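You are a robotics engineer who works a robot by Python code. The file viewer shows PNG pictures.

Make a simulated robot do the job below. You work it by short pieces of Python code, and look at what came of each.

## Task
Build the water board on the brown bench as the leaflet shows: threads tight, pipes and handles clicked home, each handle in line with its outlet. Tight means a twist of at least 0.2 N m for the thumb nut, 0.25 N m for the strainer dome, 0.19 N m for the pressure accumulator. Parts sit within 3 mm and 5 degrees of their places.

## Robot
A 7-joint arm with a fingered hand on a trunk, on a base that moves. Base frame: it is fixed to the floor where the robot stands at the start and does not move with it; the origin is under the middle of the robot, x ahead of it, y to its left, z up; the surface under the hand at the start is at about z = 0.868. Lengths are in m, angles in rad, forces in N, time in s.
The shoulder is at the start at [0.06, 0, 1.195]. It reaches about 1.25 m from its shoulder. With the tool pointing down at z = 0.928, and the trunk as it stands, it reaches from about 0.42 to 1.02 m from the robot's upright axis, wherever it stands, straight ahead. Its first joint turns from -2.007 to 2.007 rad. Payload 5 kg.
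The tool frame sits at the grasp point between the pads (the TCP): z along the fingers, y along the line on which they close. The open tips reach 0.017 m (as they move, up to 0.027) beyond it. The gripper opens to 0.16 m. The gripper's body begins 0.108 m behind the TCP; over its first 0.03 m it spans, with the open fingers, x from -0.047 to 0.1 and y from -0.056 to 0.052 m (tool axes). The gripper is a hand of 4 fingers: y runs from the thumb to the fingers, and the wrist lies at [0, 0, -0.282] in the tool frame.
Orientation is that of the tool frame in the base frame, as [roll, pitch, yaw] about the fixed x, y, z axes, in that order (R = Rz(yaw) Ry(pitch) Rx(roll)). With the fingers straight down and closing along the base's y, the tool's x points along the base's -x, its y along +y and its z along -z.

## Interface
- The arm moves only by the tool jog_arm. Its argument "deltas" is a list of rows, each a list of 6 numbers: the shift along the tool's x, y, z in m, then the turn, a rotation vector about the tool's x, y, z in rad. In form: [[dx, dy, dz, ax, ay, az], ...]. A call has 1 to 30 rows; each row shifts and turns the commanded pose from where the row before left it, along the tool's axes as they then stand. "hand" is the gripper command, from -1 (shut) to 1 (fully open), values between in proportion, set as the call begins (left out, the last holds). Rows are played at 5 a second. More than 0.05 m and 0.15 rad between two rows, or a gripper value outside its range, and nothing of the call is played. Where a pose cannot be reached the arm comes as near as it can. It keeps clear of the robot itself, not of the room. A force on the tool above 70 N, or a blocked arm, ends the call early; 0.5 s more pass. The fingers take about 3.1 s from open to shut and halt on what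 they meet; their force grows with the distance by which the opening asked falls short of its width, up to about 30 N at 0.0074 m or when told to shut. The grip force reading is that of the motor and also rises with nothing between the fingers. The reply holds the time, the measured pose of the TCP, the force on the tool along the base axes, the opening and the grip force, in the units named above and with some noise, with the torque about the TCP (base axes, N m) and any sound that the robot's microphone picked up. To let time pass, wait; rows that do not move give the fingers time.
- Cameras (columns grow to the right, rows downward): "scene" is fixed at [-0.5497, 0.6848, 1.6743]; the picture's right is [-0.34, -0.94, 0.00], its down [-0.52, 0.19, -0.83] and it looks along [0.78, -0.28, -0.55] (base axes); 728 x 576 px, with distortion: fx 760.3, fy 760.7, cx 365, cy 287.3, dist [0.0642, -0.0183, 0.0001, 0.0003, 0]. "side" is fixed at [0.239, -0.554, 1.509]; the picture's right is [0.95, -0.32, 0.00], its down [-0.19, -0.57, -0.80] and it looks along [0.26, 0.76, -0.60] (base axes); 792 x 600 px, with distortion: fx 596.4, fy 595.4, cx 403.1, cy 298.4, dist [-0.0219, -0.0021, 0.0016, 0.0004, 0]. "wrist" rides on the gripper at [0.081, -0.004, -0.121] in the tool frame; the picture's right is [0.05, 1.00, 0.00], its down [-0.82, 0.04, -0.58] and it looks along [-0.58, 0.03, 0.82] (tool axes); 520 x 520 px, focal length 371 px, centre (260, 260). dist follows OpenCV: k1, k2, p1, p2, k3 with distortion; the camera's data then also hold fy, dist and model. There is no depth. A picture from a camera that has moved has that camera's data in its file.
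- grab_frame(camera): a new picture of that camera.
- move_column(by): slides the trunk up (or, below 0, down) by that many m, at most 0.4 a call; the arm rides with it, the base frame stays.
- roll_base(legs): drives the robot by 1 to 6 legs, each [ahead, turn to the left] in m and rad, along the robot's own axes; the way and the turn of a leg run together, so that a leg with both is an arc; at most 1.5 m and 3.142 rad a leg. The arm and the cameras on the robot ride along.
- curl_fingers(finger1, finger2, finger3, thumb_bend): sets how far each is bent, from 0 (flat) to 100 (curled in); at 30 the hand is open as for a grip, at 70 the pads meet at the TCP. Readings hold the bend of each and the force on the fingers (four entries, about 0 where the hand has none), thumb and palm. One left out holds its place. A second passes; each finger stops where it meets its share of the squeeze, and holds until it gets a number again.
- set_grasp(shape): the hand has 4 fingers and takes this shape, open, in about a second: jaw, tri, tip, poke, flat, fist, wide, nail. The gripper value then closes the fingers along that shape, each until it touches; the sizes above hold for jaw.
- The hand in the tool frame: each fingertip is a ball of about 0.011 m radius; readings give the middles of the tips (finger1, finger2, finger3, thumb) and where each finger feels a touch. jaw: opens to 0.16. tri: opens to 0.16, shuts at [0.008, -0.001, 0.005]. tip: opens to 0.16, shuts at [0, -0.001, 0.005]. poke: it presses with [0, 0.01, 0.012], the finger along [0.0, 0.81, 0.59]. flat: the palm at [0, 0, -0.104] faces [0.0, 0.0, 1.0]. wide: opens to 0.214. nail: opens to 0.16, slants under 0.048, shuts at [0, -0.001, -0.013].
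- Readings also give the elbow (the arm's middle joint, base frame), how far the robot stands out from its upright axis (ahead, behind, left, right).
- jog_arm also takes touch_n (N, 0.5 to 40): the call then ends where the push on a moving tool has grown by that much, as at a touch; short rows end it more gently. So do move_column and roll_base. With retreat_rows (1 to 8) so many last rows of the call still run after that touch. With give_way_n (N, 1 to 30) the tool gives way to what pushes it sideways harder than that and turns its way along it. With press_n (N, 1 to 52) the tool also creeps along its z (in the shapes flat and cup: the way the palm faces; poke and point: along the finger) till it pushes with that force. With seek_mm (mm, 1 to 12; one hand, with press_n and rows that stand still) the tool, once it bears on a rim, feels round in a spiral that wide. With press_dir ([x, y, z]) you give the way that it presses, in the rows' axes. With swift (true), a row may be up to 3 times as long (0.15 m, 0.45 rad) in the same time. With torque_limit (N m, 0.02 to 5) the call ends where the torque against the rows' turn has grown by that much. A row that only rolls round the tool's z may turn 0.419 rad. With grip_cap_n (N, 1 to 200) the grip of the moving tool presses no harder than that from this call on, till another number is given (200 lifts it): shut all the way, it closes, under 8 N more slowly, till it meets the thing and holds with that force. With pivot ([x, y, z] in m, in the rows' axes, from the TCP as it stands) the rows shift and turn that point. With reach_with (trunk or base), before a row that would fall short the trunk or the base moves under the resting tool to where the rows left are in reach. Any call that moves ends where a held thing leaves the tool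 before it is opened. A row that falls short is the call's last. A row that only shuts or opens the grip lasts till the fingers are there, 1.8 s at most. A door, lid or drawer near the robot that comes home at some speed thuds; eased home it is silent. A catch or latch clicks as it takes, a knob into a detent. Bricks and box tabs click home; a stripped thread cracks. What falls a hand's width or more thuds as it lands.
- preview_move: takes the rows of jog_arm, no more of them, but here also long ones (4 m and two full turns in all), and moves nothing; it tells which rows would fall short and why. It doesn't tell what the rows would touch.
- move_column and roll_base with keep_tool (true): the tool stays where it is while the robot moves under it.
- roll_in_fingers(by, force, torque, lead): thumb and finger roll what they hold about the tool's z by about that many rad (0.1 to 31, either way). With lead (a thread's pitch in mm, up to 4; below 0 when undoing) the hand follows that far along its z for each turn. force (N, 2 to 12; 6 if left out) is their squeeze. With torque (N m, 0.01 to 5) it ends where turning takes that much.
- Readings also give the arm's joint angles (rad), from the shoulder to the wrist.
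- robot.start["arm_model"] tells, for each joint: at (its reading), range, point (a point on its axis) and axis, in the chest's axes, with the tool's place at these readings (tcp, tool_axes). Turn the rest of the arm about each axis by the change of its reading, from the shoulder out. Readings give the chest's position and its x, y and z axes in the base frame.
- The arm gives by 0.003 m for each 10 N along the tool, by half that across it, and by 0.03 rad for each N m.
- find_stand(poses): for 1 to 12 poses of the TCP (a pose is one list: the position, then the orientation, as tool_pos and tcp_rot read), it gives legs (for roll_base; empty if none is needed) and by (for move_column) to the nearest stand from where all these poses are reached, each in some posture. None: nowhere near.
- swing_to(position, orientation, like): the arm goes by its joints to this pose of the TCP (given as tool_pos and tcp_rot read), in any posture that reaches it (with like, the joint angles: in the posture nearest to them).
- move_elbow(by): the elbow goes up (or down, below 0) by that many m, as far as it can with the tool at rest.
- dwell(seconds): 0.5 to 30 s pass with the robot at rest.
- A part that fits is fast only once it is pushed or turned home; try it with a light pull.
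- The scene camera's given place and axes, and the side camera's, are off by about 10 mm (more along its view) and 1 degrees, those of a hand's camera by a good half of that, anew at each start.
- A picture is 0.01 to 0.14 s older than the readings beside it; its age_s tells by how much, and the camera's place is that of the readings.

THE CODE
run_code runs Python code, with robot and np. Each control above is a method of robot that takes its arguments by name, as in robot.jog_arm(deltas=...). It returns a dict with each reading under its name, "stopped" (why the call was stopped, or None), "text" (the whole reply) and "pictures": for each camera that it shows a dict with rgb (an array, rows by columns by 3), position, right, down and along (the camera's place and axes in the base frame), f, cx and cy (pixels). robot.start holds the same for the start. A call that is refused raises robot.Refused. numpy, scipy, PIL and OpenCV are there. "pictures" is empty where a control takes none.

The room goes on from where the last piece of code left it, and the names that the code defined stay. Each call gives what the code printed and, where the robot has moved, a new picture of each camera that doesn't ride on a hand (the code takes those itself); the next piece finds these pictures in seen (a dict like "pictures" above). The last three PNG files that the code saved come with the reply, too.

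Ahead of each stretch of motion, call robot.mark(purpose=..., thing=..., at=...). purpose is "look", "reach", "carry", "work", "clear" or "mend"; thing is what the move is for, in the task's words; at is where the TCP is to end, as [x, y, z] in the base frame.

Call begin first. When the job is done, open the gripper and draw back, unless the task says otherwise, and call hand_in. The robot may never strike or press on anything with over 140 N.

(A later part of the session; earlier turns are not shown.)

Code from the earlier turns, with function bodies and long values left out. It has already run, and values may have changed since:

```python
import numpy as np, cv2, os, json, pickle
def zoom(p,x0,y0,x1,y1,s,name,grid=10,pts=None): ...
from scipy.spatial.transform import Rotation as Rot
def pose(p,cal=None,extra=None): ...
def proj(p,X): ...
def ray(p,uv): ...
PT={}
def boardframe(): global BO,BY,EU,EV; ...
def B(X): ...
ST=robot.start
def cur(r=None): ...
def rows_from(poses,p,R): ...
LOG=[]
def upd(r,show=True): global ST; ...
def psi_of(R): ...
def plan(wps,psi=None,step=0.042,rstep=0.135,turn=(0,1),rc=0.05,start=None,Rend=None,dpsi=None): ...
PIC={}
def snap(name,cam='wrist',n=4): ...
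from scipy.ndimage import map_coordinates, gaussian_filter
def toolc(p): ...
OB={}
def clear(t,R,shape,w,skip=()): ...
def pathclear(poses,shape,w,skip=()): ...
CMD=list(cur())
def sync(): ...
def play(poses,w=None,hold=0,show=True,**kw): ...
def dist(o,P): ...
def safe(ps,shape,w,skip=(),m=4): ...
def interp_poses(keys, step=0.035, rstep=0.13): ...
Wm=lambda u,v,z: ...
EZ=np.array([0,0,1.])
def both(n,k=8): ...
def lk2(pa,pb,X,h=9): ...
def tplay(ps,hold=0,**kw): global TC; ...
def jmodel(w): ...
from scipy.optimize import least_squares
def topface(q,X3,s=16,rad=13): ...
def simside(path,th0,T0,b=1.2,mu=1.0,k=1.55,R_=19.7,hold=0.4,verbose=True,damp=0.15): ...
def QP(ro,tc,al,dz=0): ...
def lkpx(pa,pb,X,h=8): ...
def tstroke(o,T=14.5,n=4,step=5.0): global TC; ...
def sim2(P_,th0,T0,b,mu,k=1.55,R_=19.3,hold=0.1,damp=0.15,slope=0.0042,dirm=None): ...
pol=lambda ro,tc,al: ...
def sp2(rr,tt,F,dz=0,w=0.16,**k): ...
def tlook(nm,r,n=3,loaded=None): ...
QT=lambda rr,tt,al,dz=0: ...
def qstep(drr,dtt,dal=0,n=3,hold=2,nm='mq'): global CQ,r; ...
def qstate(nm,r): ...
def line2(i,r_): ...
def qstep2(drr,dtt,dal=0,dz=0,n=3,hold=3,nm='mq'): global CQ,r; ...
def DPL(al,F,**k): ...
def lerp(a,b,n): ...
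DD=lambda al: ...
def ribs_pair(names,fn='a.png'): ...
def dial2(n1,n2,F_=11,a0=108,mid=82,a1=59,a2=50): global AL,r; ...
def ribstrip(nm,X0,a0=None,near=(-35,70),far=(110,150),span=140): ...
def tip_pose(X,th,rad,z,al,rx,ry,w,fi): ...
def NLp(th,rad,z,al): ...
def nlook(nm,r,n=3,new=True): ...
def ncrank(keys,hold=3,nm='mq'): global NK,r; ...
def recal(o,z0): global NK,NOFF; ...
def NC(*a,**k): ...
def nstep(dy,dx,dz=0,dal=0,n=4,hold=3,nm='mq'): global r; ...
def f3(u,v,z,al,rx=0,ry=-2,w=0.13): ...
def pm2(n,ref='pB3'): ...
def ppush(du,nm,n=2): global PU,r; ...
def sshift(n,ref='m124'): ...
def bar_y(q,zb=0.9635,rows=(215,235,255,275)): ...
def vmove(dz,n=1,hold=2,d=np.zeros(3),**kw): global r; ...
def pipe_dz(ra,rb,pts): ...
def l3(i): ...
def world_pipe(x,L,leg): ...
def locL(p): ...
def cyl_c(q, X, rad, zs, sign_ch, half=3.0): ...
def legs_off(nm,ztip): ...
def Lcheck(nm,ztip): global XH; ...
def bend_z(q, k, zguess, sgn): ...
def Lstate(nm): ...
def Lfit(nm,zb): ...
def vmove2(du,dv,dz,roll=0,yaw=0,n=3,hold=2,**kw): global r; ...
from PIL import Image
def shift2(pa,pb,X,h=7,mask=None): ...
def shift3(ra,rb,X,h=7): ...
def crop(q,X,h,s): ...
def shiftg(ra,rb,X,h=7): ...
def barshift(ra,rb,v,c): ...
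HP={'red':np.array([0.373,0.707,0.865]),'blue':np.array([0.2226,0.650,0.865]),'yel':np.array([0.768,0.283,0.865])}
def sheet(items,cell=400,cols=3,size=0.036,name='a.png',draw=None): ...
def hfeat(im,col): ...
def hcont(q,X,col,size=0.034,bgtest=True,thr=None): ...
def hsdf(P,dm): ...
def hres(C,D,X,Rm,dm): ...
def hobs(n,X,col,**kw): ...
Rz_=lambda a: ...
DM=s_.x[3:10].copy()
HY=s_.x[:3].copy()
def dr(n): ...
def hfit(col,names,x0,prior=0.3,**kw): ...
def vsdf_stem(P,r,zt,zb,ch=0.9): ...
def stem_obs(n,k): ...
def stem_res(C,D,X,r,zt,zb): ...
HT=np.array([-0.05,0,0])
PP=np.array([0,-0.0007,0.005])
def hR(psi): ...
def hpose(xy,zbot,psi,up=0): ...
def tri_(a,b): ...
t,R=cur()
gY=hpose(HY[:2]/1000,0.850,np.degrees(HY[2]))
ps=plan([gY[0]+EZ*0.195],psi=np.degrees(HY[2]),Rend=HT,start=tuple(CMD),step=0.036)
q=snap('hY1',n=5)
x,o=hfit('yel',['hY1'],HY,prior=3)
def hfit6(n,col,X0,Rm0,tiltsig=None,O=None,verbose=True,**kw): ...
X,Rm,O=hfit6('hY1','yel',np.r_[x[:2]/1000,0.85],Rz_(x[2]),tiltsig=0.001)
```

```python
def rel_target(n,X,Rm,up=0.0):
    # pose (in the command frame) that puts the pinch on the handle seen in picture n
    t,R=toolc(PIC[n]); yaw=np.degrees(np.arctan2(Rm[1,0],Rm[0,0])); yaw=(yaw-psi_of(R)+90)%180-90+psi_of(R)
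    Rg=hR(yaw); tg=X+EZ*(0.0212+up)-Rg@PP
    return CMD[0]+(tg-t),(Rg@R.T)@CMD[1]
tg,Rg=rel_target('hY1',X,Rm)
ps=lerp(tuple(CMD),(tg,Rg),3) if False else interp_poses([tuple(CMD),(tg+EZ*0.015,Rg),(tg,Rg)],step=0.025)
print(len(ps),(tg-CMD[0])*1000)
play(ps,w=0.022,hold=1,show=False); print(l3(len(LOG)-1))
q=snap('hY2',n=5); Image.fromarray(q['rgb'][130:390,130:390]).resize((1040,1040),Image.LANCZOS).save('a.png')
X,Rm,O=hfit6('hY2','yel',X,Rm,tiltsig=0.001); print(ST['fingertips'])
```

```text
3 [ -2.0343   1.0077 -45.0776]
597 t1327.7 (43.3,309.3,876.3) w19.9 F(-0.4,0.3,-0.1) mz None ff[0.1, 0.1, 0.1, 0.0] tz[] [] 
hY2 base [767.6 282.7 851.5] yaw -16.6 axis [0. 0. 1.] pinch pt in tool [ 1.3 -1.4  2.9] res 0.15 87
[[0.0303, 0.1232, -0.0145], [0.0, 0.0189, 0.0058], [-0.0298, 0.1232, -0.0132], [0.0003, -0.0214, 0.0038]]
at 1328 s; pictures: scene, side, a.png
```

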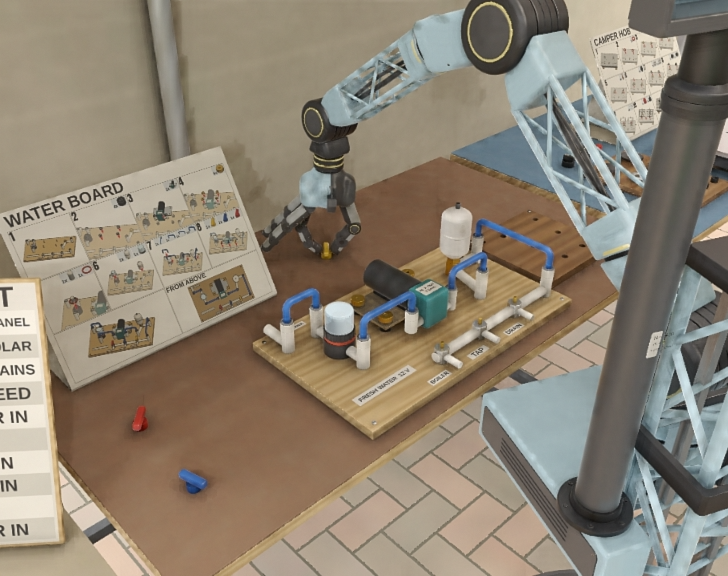

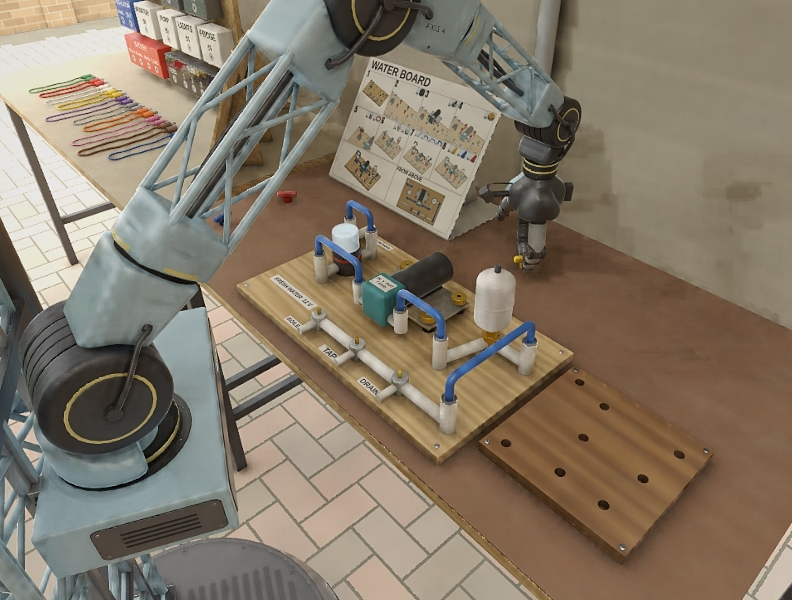

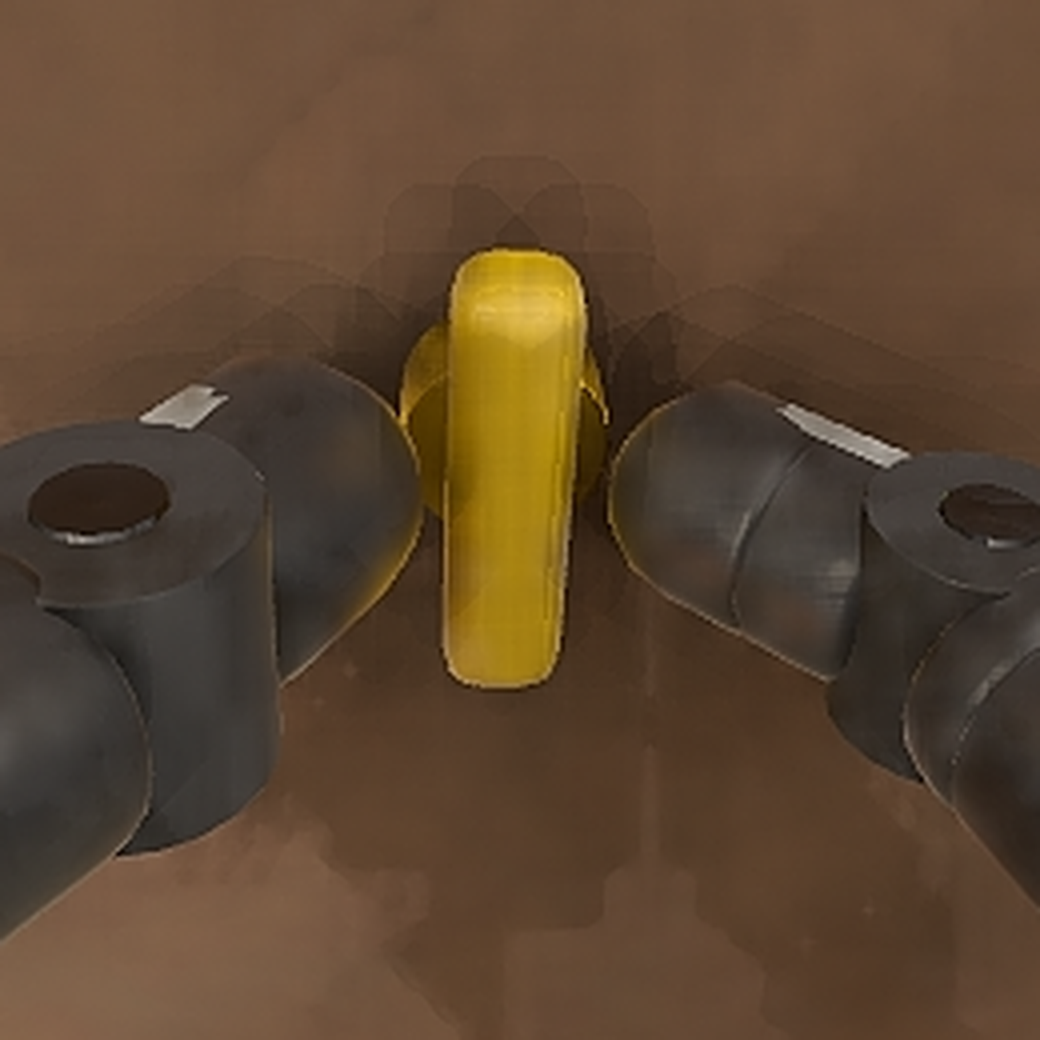

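```python
ps=[(CMD[0]+EZ*0.0006+CMD[1]@np.array([0.0004,-0.0004,0]),CMD[1])]
play(ps,w=0.0,hold=6,show=False,grip_cap_n=9); print(l3(len(LOG)-1))
print((np.array(ST['fingertips'])*1000).round(1).tolist(),ST['touch'],ST['finger forces'])
q=snap('hY3',n=5); Image.fromarray(q['rgb'][130:390,130:390]).resize((1040,1040),Image.LANCZOS).save('a.png')
X,Rm,O=hfit6('hY3','yel',X,Rm)
```

```text
598 t1330.4 (43.2,308.1,876.4) w9.9 F(0.1,-0.1,-1.3) mz 0.0 ff[0.0, 7.4, 0.1, 0.0] tz[None, 6, None, 5] [] 
[[30.6, 99.6, 3.4], [-0.6, 12.8, 6.4], [-30.5, 93.8, 4.3], [-0.2, -17.0, 3.0]] [None, [0.0002, 0.006, 0.0059], None, [-0.0008, -0.0074, 0.0054]] [0.0, 7.4, 0.1, 0.0, 7.3, 0.0]
hY3 base [766.4 282.6 852.3] yaw -16.0 axis [ 0.03  -0.061  0.998] pinch pt in tool [ 0.9 -1.8  2.4] res 0.21 101
at 1330 s; pictures: scene, side, a.png
```

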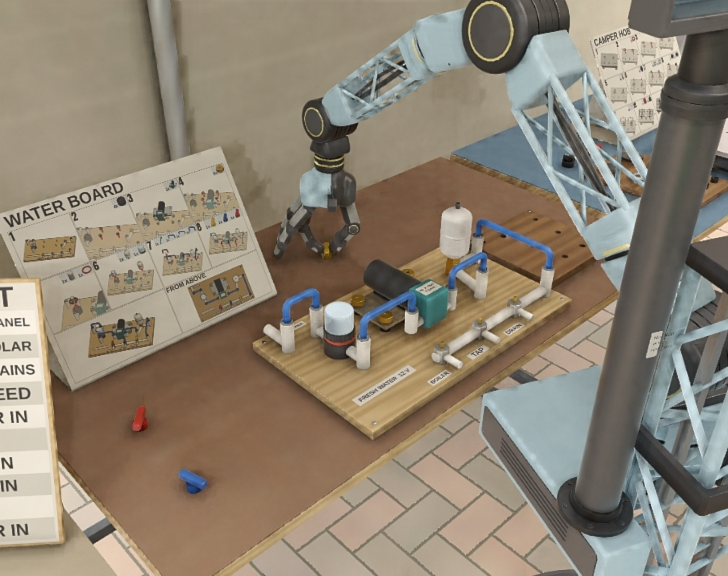

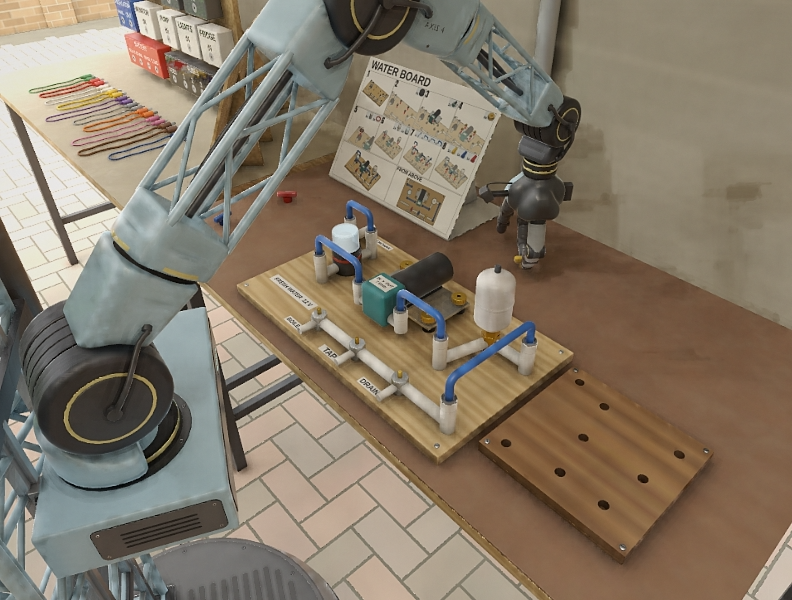

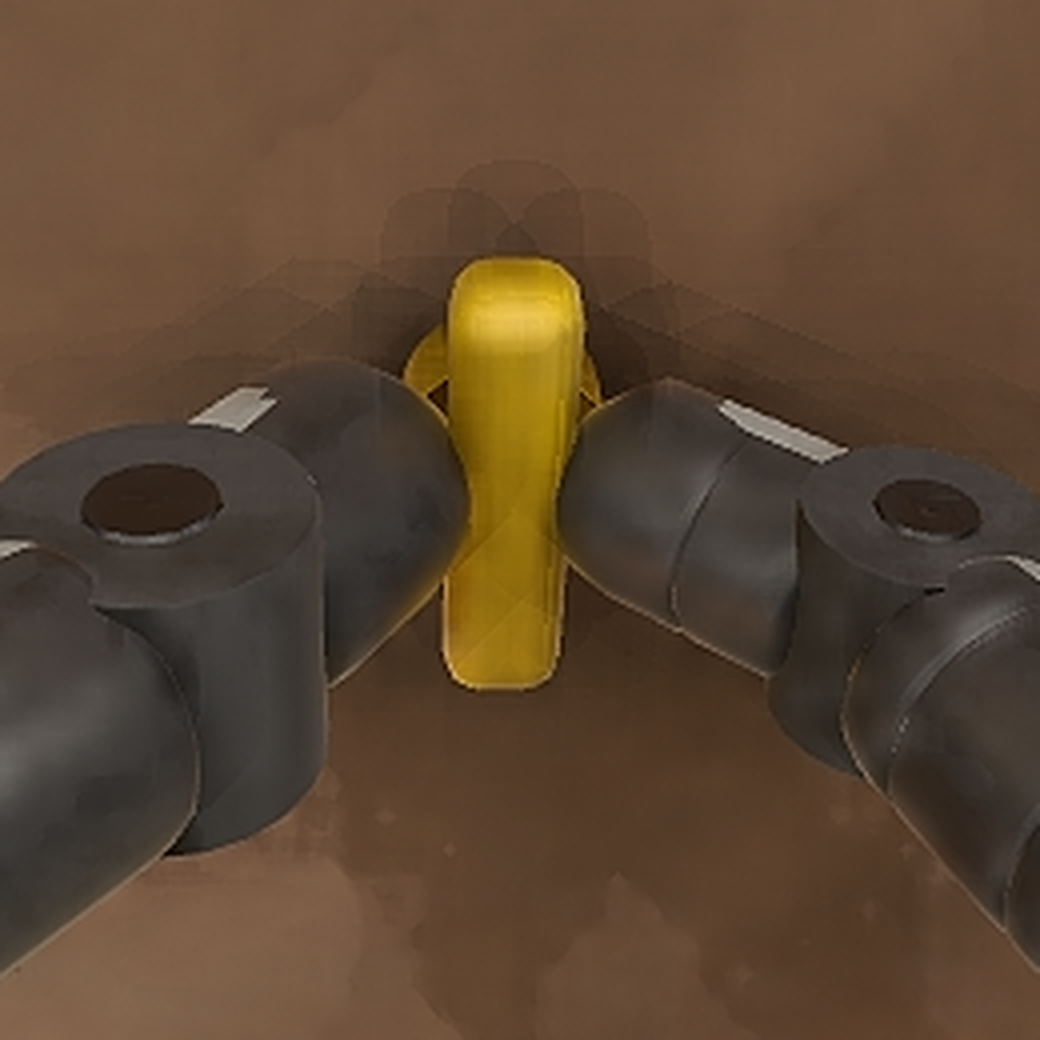

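```python
OB.pop('yel',None)
hv3=hpose(PT['v3'],0.906+0.032,23.3)
t,R=CMD
ps=plan([t+EZ*0.07,Wm(48,200,1.02),Wm(75,20,1.03),np.r_[hv3[0][:2],1.02]+EV*0.012,hv3[0]],psi=23.3,Rend=HT,turn=(0.1,0.8),start=tuple(CMD),step=0.042,rc=0.05)
safe(ps,'tip',0.011,skip=('board',),m=15)
# the handle itself
hc=min((min(float(dist(o,B(p-EZ*0.016)[None])[0]) for n,o in OB.items())-24,i) for i,(p,Q) in enumerate(ps[2:])); print('handle clearance',hc,len(ps))
pv=robot.preview_move(deltas=rows_from(ps,*CMD)); print(pv['text'][:200])
assert hc[0]>10 and pv['text'].startswith('every')
robot.mark(purpose='carry',thing='yellow handle',at=[round(float(a),4) for a in hpose(PT['v3'],0.896,23.3)[0]])
play(ps,hold=1,show=False,grip_cap_n=11); print(l3(len(LOG)-1))
q=snap('hY4',n=6); both('hY4',8); Image.fromarray(q['rgb'][60:420,80:440]).resize((1080,1080),Image.LANCZOS).save('a.png')
print((np.array(ST['fingertips'])*1000).round(1).tolist(),ST['touch'],ST['finger forces'])
```

```text
clearance (27.1, 'head')
handle clearance (17.228736720464326, 12) 15
every row is in reach
fingertips at the last pose, as now bent (base frame): [[0.357, 0.109, 0.966], [0.419, 0.042, 0.959], [0.414, 0.128, 0.964], [0.431, 0.014, 0.96]]
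599 t1334.1 (137.8,-109.0,961.6) w9.9 F(0.1,0.4,-0.8) mz None ff[0.1, 9.2, 0.0, 0.1] tz[None, 6, None, 5] [] 
[[29.6, 94.3, 3.6], [-0.6, 12.8, 6.4], [-30.5, 93.8, 4.3], [-0.2, -17.0, 3.0]] [None, [-0.0001, 0.0063, 0.0056], None, [0.0009, -0.0067, 0.0049]] [0.1, 9.2, 0.0, 0.1, 9.2, 0.0]
at 1334 s; pictures: scene, side, a.png
```

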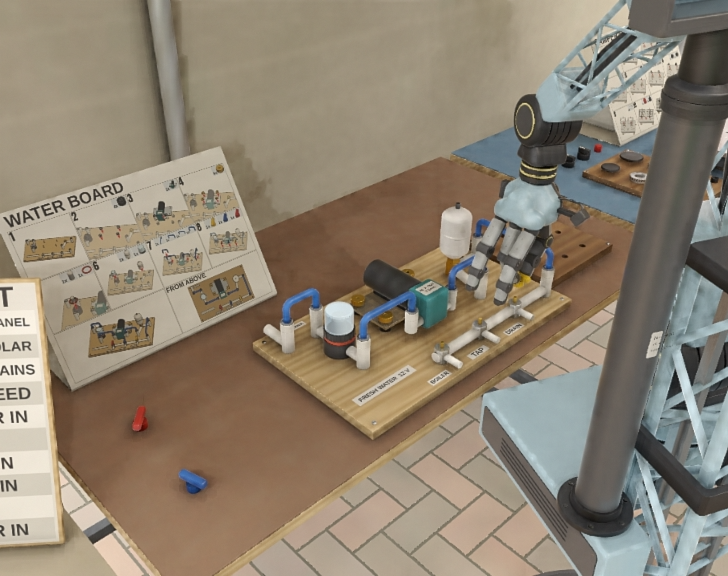

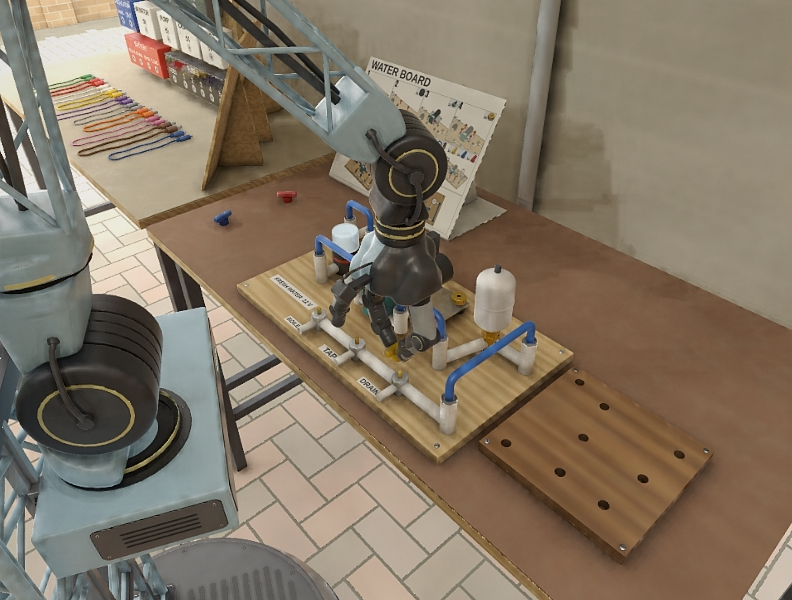

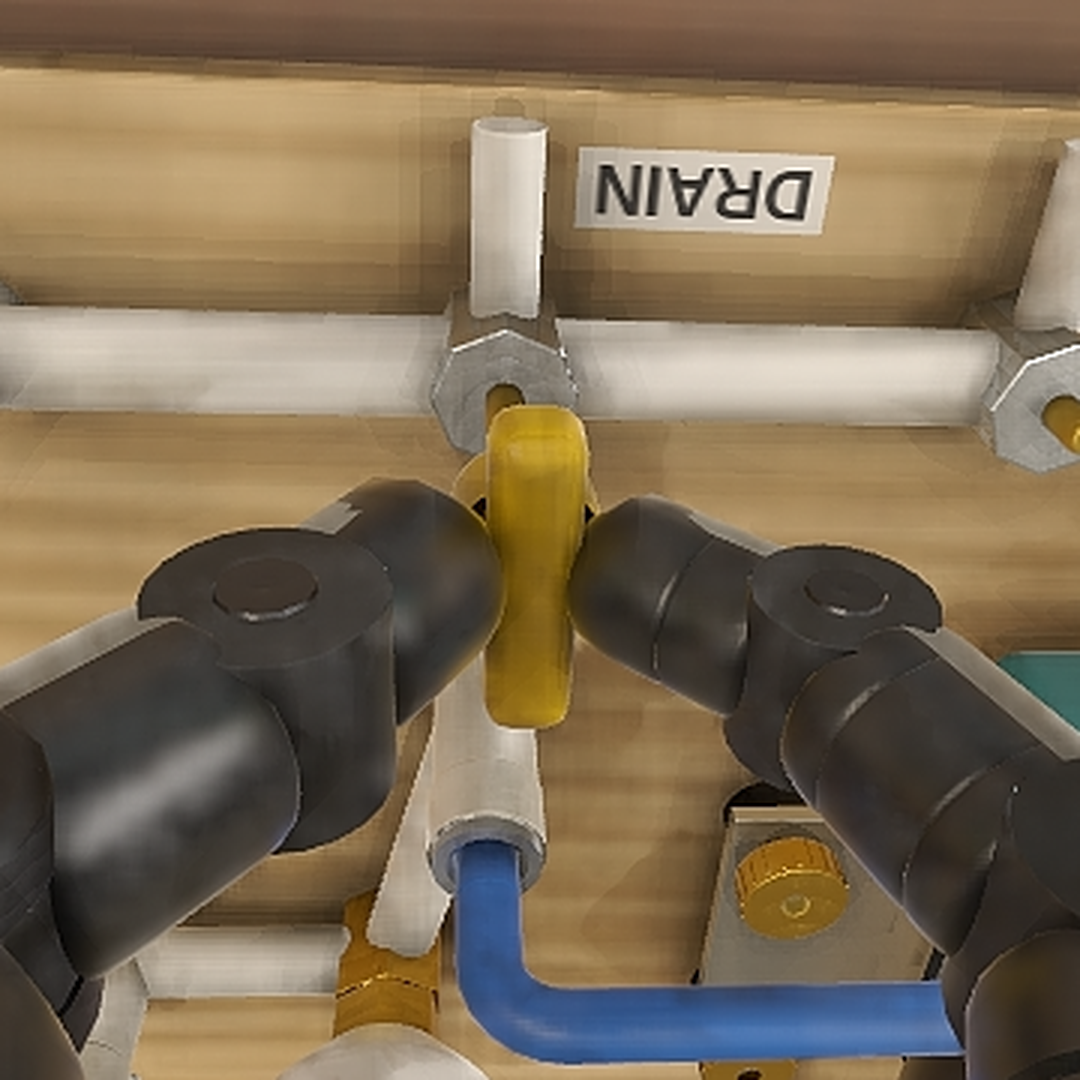

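```python
def hsil(q,X,Rm,step=2.0):
    C=pose(q)[0]; uv=proj(q,X+Rm[:,2]*0.014); d=np.linalg.norm(X-C); h=0.034/d*q['f']*1.25; n=150
    g=np.linspace(-h,h,n); UU,VV=np.meshgrid(uv[0]+g,uv[1]+g)
    # ray directions by a local affine-free route
    pts=np.c_[UU.ravel(),VV.ravel()]; D=raysv(q,pts)
    S=hres(C,D,X,Rm,DM).reshape(n,n); Su=cv2.resize(S,None,fx=6,fy=6,interpolation=cv2.INTER_CUBIC)
    cs,_=cv2.findContours((Su<0).astype(np.uint8),cv2.RETR_EXTERNAL,cv2.CHAIN_APPROX_NONE); c=max(cs,key=cv2.contourArea)[:,0,:].astype(float)
    tg=np.roll(c,-6,0)-np.roll(c,6,0); tg/=np.linalg.norm(tg,axis=1)[:,None]+1e-9; nr=np.c_[-tg[:,1],tg[:,0]]
    if np.mean(np.sum(nr*(c-c.mean(0)),1))<0: nr=-nr
    px=(g[1]-g[0]); P=uv-h+((c+0.5)/6-0.5)*px; k=max(1,int(step/px*6)); return P[::k],nr[::k]
def raysv(q,pts):
    g=[ray(q,p)[1] for p in pts[[0,-1]]]
    lo,hi=pts.min(0),pts.max(0); G=np.array([[a,b_] for a in np.linspace(lo[0],hi[0],5) for b_ in np.linspace(lo[1],hi[1],5)]); Dg=np.array([ray(q,p)[1] for p in G]); al=pose(q)[1][:,2]; Dg=Dg/(Dg@al)[:,None]
    F_=lambda P: (lambda x,y: np.c_[np.ones(len(x)),x,y,x*x,x*y,y*y])(*((P-(lo+hi)/2)/(hi-lo)).T)
    D=F_(pts)@np.linalg.lstsq(F_(G),Dg,rcond=None)[0]; return D/np.linalg.norm(D,axis=1)[:,None]
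HTH={'yel':0.23,'red':0.22,'blue':0.10}
def hedges(q,P,N,col,rad=3.0,excl=()):
    im=q['rgb'].astype(np.float32); out=[]; ts=np.arange(-rad-1.5,rad+1.51,0.2)
    for p,nv in zip(P,N):
        if any(np.linalg.norm(p-e[0])<e[1] for e in excl): continue
        Q=p+ts[:,None]*nv; pr_=np.stack([map_coordinates(im[...,k],[Q[:,1],Q[:,0]],order=1) for k in range(3)],-1)
        f=hfeat(pr_,col); m=f>HTH[col]
        js=[j for j in range(7,len(ts)-8) if m[j] and not m[j+1] and m[j-6:j+1].all() and not m[j+1:j+8].any()]
        if not js: continue
        j=min(js,key=lambda j:abs(ts[j])); a0=max(0,j-9); a1=min(len(ts)-1,j+10)
        o=pr_[a1]
        if o.max()<95 and o.max()-o.min()<0.3*o.max(): continue
        ch=np.c_[pr_[:,0]-pr_[:,1],pr_[:,2]-pr_[:,1]]; dd=ch[a1]-ch[a0]
        if np.linalg.norm(dd)<12: continue
        a=((ch-ch[a0])@dd/(dd@dd))[a0:a1+1]; i=np.argmax(a>0.5)
        if i==0: continue
        out.append(p+(ts[a0+i-1]+(0.5-a[i-1])/(a[i]-a[i-1])*0.2)*nv)
    return np.array(out)
def fing_excl(q):
    t,R=toolc(q); o=[]
    for i,rr in ((1,0.0125),(3,0.0150)):
        X=t+R@q['tips'][i]; o.append((proj(q,X),rr/np.linalg.norm(X-pose(q)[0])*q['f']))
    return o
def hheld(n,col,Xt,Rt,excl=(),zsig=None,draw=None):
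    # Xt: pinch point in the tool, Rt: handle axes in the tool
    q=PIC[n]; t,R=toolc(q); Rm=R@Rt; X=t+R@Xt-Rm[:,2]*0.0212; C=pose(q)[0]; X00=X+Rm[:,2]*0.0212
    for it,rad in enumerate((5,3,2)):
        P,N=hsil(q,X,Rm,1.5); O=hedges(q,P,N,col,rad,list(excl)+fing_excl(q)); D=raysv(q,O); Xp=X+Rm[:,2]*0.0212
        def f(x):
            R2=Rm@Rot.from_rotvec(x[3:6]).as_matrix(); X2=Xp+x[:3]/1000
            e=(hres(C,D,X2-R2[:,2]*0.0212,R2,DM)-x[6])/0.12
            return np.r_[e,x[6]/0.15*3,0 if zsig is None else (R[:,2]@(X2-X00))*1000/zsig*3]
        s_=least_squares(f,np.zeros(7),loss='soft_l1',f_scale=1.5,x_scale=[1,1,1,.05,.05,.05,0.1],jac='3-point')
        Rm=Rm@Rot.from_rotvec(s_.x[3:6]).as_matrix(); X=Xp+s_.x[:3]/1000-Rm[:,2]*0.0212
    Xt=R.T@(X+Rm[:,2]*0.0212-t); Rt=R.T@Rm
    print(n,'pinch in tool',(Xt*1000).round(2),'axis in tool',Rt[:,2].round(3),'bias %.2f res %.2f n %d'%(s_.x[6],np.median(np.abs(s_.fun))*0.12,len(O)),'| hub bottom B',B(X).round(2),'axis uv',np.round([Rm[:,2]@EU,Rm[:,2]@EV],3),'bar yaw vs v %.1f'%((np.degrees(np.arctan2(Rm[:,0]@-EU,Rm[:,0]@EV))+90)%180-90))
    if draw:
        uv=proj(q,X+Rm[:,2]*0.014); im=zoom(q,uv[0]-70,uv[1]-70,uv[0]+70,uv[1]+70,7,None,grid=0,pts=O); P,N=hsil(q,X,Rm,1.5)
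        for p in P: cv2.circle(im,(int(round((p[0]-int(uv[0]-70)+0.5)*7)),int(round((p[1]-int(uv[1]-70)+0.5)*7))),1,(0,255,0),-1)
        Image.fromarray(im).save(draw)
    return Xt,Rt,X,Rm
Rt0=hR(0).T@Rz_(0); Xt0=np.array([0.0005,-0.0015,0.004])
a2=hheld('hY2','yel',Xt0,Rt0)
a3=hheld('hY3','yel',Xt0,Rt0,draw='a.png')
q=PIC['hY4']; ex=[(proj(q,PT['v3']-EZ*0.004),10)]
a4=hheld('hY4','yel',Xt0,Rt0,excl=ex,draw='b.png')
```

```text
hY2 pinch in tool [ 0.56 -1.53  4.73] axis in tool [ 0.013  0.048 -0.999] bias -0.19 res 0.10 n 135 | hub bottom B [ 43.15 308.26 849.75] axis uv [-0.009 -0.01 ] bar yaw vs v -39.9
hY3 pinch in tool [-0.28 -1.55  4.73] axis in tool [-0.011  0.05  -0.999] bias -0.16 res 0.06 n 90 | hub bottom B [ 43.94 307.34 849.95] axis uv [0.005 0.007] bar yaw vs v -39.6
hY4 pinch in tool [-0.23 -1.29  4.31] axis in tool [-0.002  0.168 -0.986] bias -0.36 res 0.09 n 72 | hub bottom B [ 139.98 -110.38  936.43] axis uv [-0.117 -0.001] bar yaw vs v 0.3
at 1334 s; pictures: a.png, b.png
```

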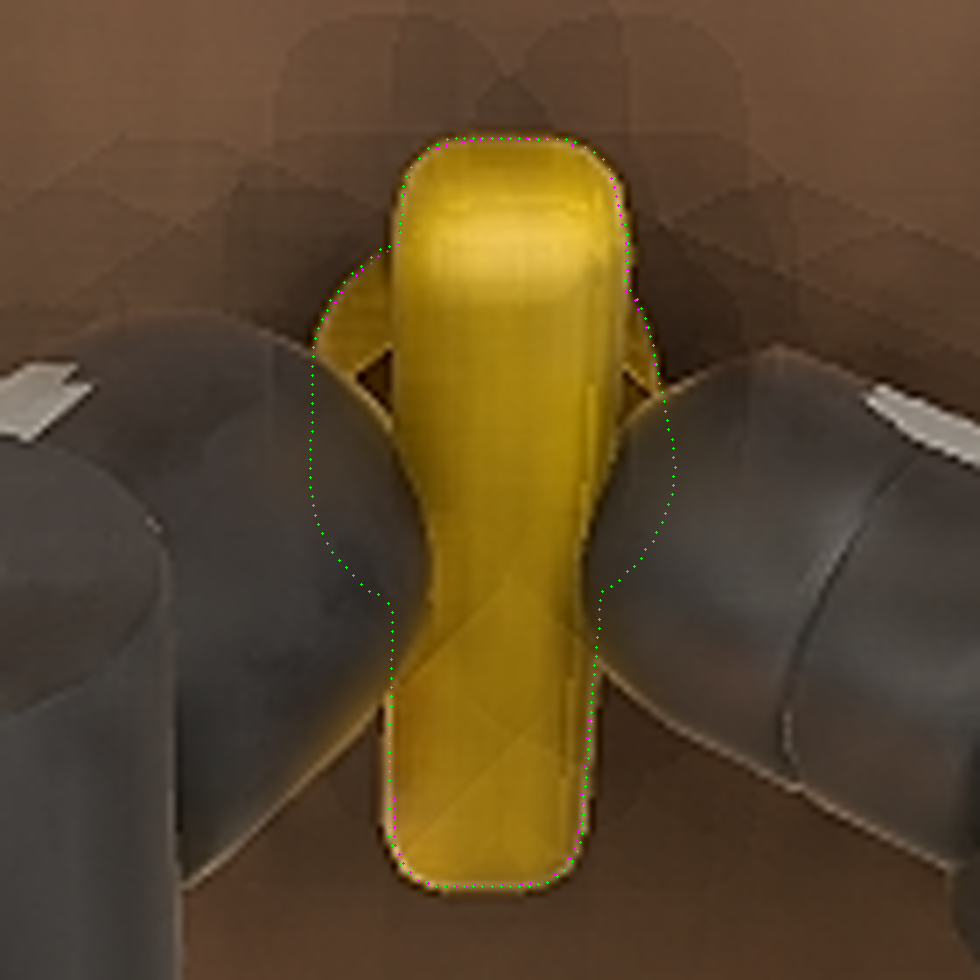

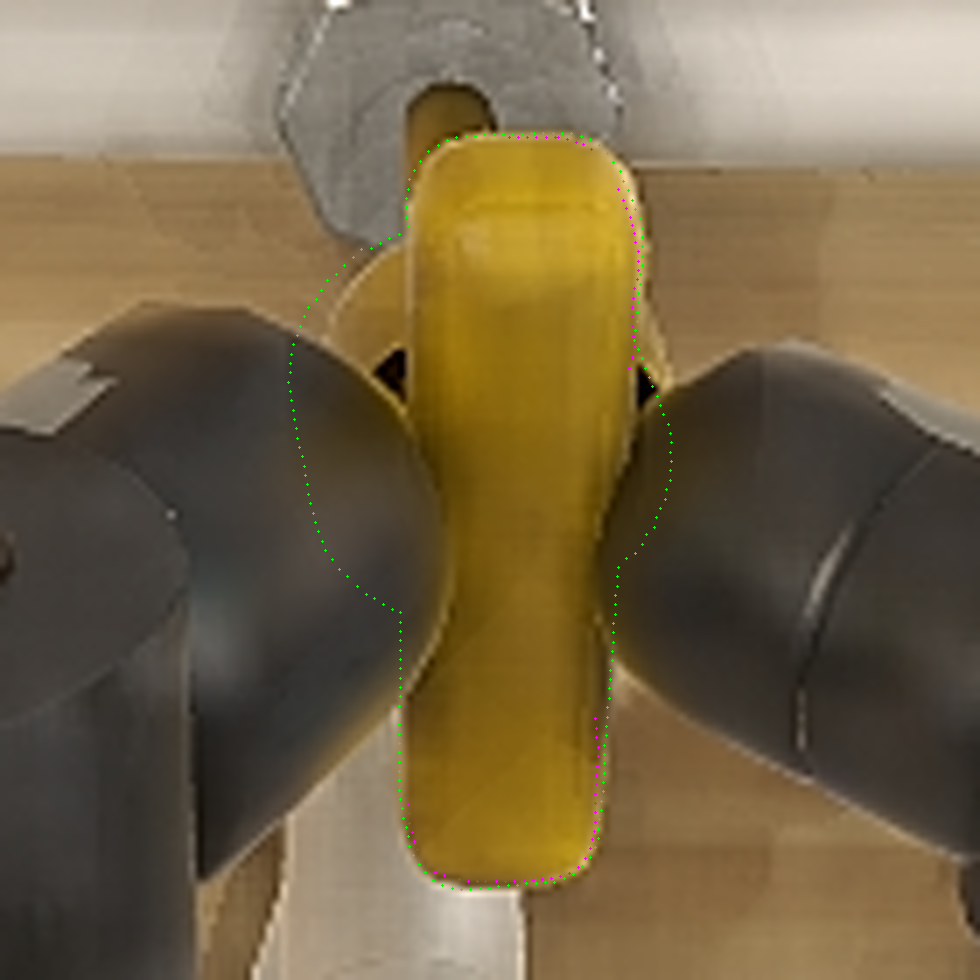

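```python
ZO=0.8958
def octfit(n,k,X0=None,R_=0.0128,free=False,draw=None,hide=None):
    q=PIC[n]; X=np.r_[PT[k][:2],ZO] if X0 is None else X0.copy(); im=gaussian_filter(q['rgb'].astype(np.float32),(0.5,0.5,0))
    for rad in (1.6e-3,0.9e-3,0.6e-3):
        E=[]
        for i in range(8):
            a=np.radians(22.5+45*i); nv=np.cos(a)*EU+np.sin(a)*EV; tv=-np.sin(a)*EU+np.cos(a)*EV; ap=R_*np.cos(np.pi/8); ts=np.arange(-rad,rad+1e-9,0.00005)
            prof=0; base=[X+nv*ap+tv*s for s in np.linspace(-0.0032,0.0032,9)]; base=[b_ for b_ in base if hide is None or not hide(proj(q,b_))]
            if len(base)<4: continue
            for b_ in base:
                uv=proj(q,b_+ts[:,None]*nv); prof=prof+np.stack([map_coordinates(im[...,c],[uv[:,1],uv[:,0]],order=3) for c in range(3)],-1)
            prof=prof/len(base); ch=np.c_[prof.mean(1),(prof[:,0]-prof[:,2])*1.5]; g=np.linalg.norm(np.gradient(gaussian_filter(ch,(2,0)),axis=0),axis=1); j=g.argmax()
            if 0<j<len(ts)-1: E.append((nv,nv@X+ap+ts[j],g[j],i))
        A=np.array([[e[0]@EU,e[0]@EV]+([np.cos(np.pi/8)] if free else []) for e in E]); b_=np.array([e[1]-e[0]@X-R_*np.cos(np.pi/8) for e in E])*1000
        s=least_squares(lambda x:A@x-b_,np.zeros(A.shape[1]),loss='soft_l1',f_scale=0.15); X=X+(s.x[0]*EU+s.x[1]*EV)/1000
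        if free: R_+=s.x[2]/1000
    print(n,k,'octagon',B(X).round(2),'R %.2f'%(R_*1000),[(e[3],round(float(r_),2)) for e,r_ in zip(E,s.fun)])
    if draw:
        uv=proj(q,X); P=[X+R_*(np.cos(a)*EU+np.sin(a)*EV) for a in np.radians(np.arange(8)*45)]+[X+0.0034*(np.cos(a)*EU+np.sin(a)*EV) for a in np.radians(np.arange(24)*15)]
        zoom(q,uv[0]-45,uv[1]-45,uv[0]+45,uv[1]+45,10,draw,grid=0,pts=proj(q,np.array(P)))
    return X
for n,k in [('m57','v2'),('m17','v2'),('m107','v1'),('pL8','v3')]: octfit(n,k,free=True)
def hider(q,X,Rm):
    C=pose(q)[0]; fe=fing_excl(q)
    return lambda uv: hres(C,np.array([ray(q,uv)[1]]),X,Rm,DM)[0]<1.5 or any(np.linalg.norm(uv-e[0])<e[1]+3 for e in fe)
def inhand(n,Xt,Rt):
    t,R=toolc(PIC[n]); Rm=R@Rt; return t+R@Xt-Rm[:,2]*0.0212,Rm
Xh,Rh=inhand('hY4',a3[0],a3[1]); print(B(Xh),[Rh[:,2]@EU,Rh[:,2]@EV])
Xo=octfit('hY4','v3',hide=hider(PIC['hY4'],Xh,Rh),draw='a.png')
W_=Image.new('RGB',(1400,1000))
for i,n in enumerate(['hY3','hY4']):
    q=PIC[n]; X_,R_=inhand(n,a3[0],a3[1]); P,N=hsil(q,X_,R_,3); W_.paste(Image.fromarray(zoom(q,218,185,296,310,8,None,grid=10,pts=P)),(i*700,0))
W_.save('b.png')
```

```text
m57 v2 octagon [  38.58 -105.9   895.8 ] R 12.44 [(0, 0.01), (1, -0.01), (2, -0.03), (3, 0.02), (4, 0.01), (5, 0.03), (6, -0.1), (7, 0.06)]
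m17 v2 octagon [  39.44 -107.7   895.8 ] R 12.39 [(0, 0.05), (1, 0.01), (2, -0.05), (3, -0.01), (4, 0.03), (5, 0.03), (6, -0.07), (7, -0.01)]
m107 v1 octagon [ -60.77 -106.85  895.8 ] R 12.40 [(0, -0.0), (1, -0.04), (2, -0.01), (3, 0.06), (4, -0.04), (5, 0.05), (6, -0.13), (7, 0.1)]
pL8 v3 octagon [ 140.13 -107.8   895.8 ] R 12.74 [(0, -0.0), (1, 0.05), (2, -0.05), (3, 0.1), (4, -0.2), (5, 0.05), (6, 0.09), (7, -0.11)]
[ 137.7129 -110.518   935.8525] [np.float64(0.0015848478763211082), np.float64(0.007711636190120614)]
hY4 v3 octagon [ 139.24 -107.93  895.8 ] R 12.80 [(0, -0.3), (4, -0.3), (5, 0.04), (6, -0.06), (7, 0.04)]
at 1334 s; pictures: a.png, b.png
```

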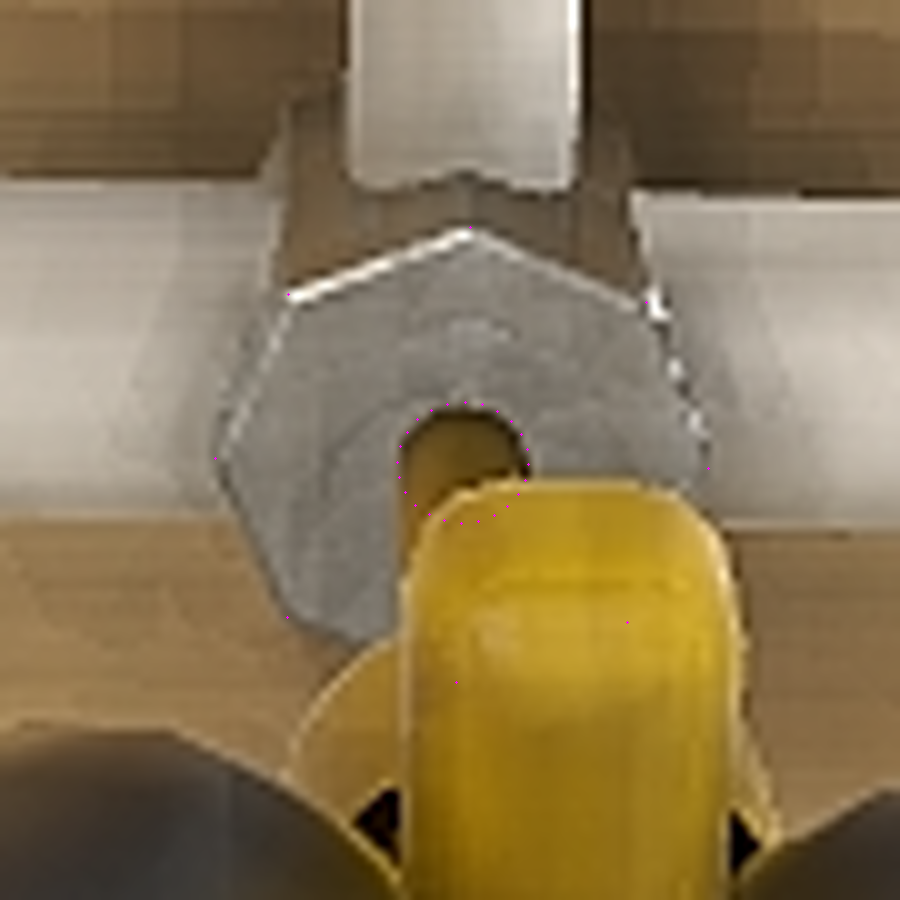

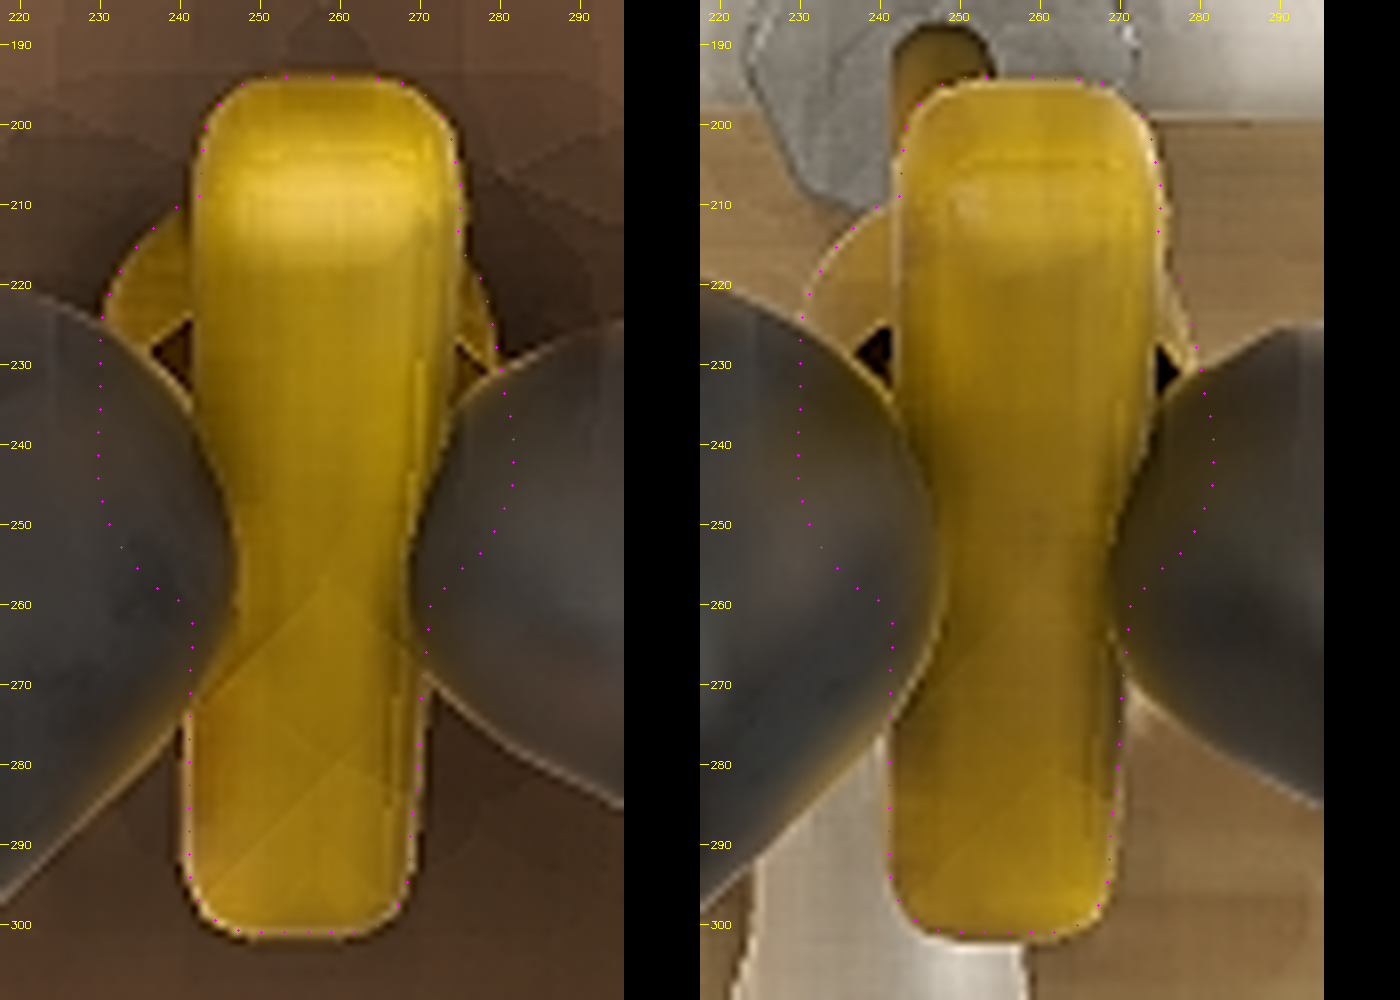

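```python
def halign(n,k,Xt,Rt,draw=None):
    q=PIC[n]; Xh,Rh=inhand(n,Xt,Rt); Xo=octfit(n,k,R_=0.01245,hide=hider(q,Xh,Rh),draw=draw)
    d=B(Xo)-B(Xh); yaw=(np.degrees(np.arctan2(Rh[:,0]@-EU,Rh[:,0]@EV))+90)%180-90
    print('hub bottom',B(Xh).round(2),'to go du %.2f dv %.2f'%(d[0],d[1]),'gap to stem %.1f'%(Xh[2]*1000-906),'axis uv',np.round([Rh[:,2]@EU,Rh[:,2]@EV],3),'yaw %.1f'%yaw)
    return d[0],d[1],Xh[2]*1000-906,yaw
HXt,HRt=a3[0]+np.array([-0.0002,0,0]),a3[1]
du,dv,gap,yaw=halign('hY4','v3',HXt,HRt)
TC=[CMD[0].copy(),CMD[1].copy()]
t0,R0__=TC
ps=interp_poses([(t0,R0__),(t0+(EU*du+EV*dv-EZ*(gap-4)*0.6)/1000,R0__),(t0+(EU*du+EV*dv-EZ*(gap-4))/1000,R0__)],step=0.012)
print(len(ps),pathclear(ps,'tip',0.011))
r=tplay(ps,1,show=False); print(l3(len(LOG)-1))
q=snap('hY5',n=6); both('hY5',8)
du,dv,gap,yaw=halign('hY5','v3',HXt,HRt,draw='a.png')
W_=Image.new('RGB',(1200,600))
for i,c in enumerate('sc'): W_.paste(crop(PIC['hY5'+c],PT['v3']+EZ*0.004,25,12),(i*600,0))
W_.save('b.png')
```

```text
hY4 v3 octagon [ 139.89 -108.12  895.8 ] R 12.45 [(0, -0.11), (4, 0.16), (5, -0.35), (6, -0.0), (7, 0.39)]
hub bottom [ 137.71 -110.32  935.85] to go du 2.18 dv 2.20 gap to stem 29.9 axis uv [0.002 0.008] yaw 0.1
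4 (16.6, 'v3s')
600 t1335.2 (141.0,-106.3,937.0) w9.9 F(0.5,-0.6,-0.4) mz None ff[0.1, 9.2, 0.0, 0.0] tz[None, 6, None, 5] [] 
hY5 v3 octagon [ 140.17 -107.26  895.8 ] R 12.45 [(4, -0.43), (5, 0.07), (6, 0.06), (7, -0.36)]
hub bottom [ 141.31 -105.84  911.09] to go du -1.14 dv -1.42 gap to stem 5.1 axis uv [0.002 0.009] yaw 0.0
at 1335 s; pictures: scene, side, a.png, b.png
```

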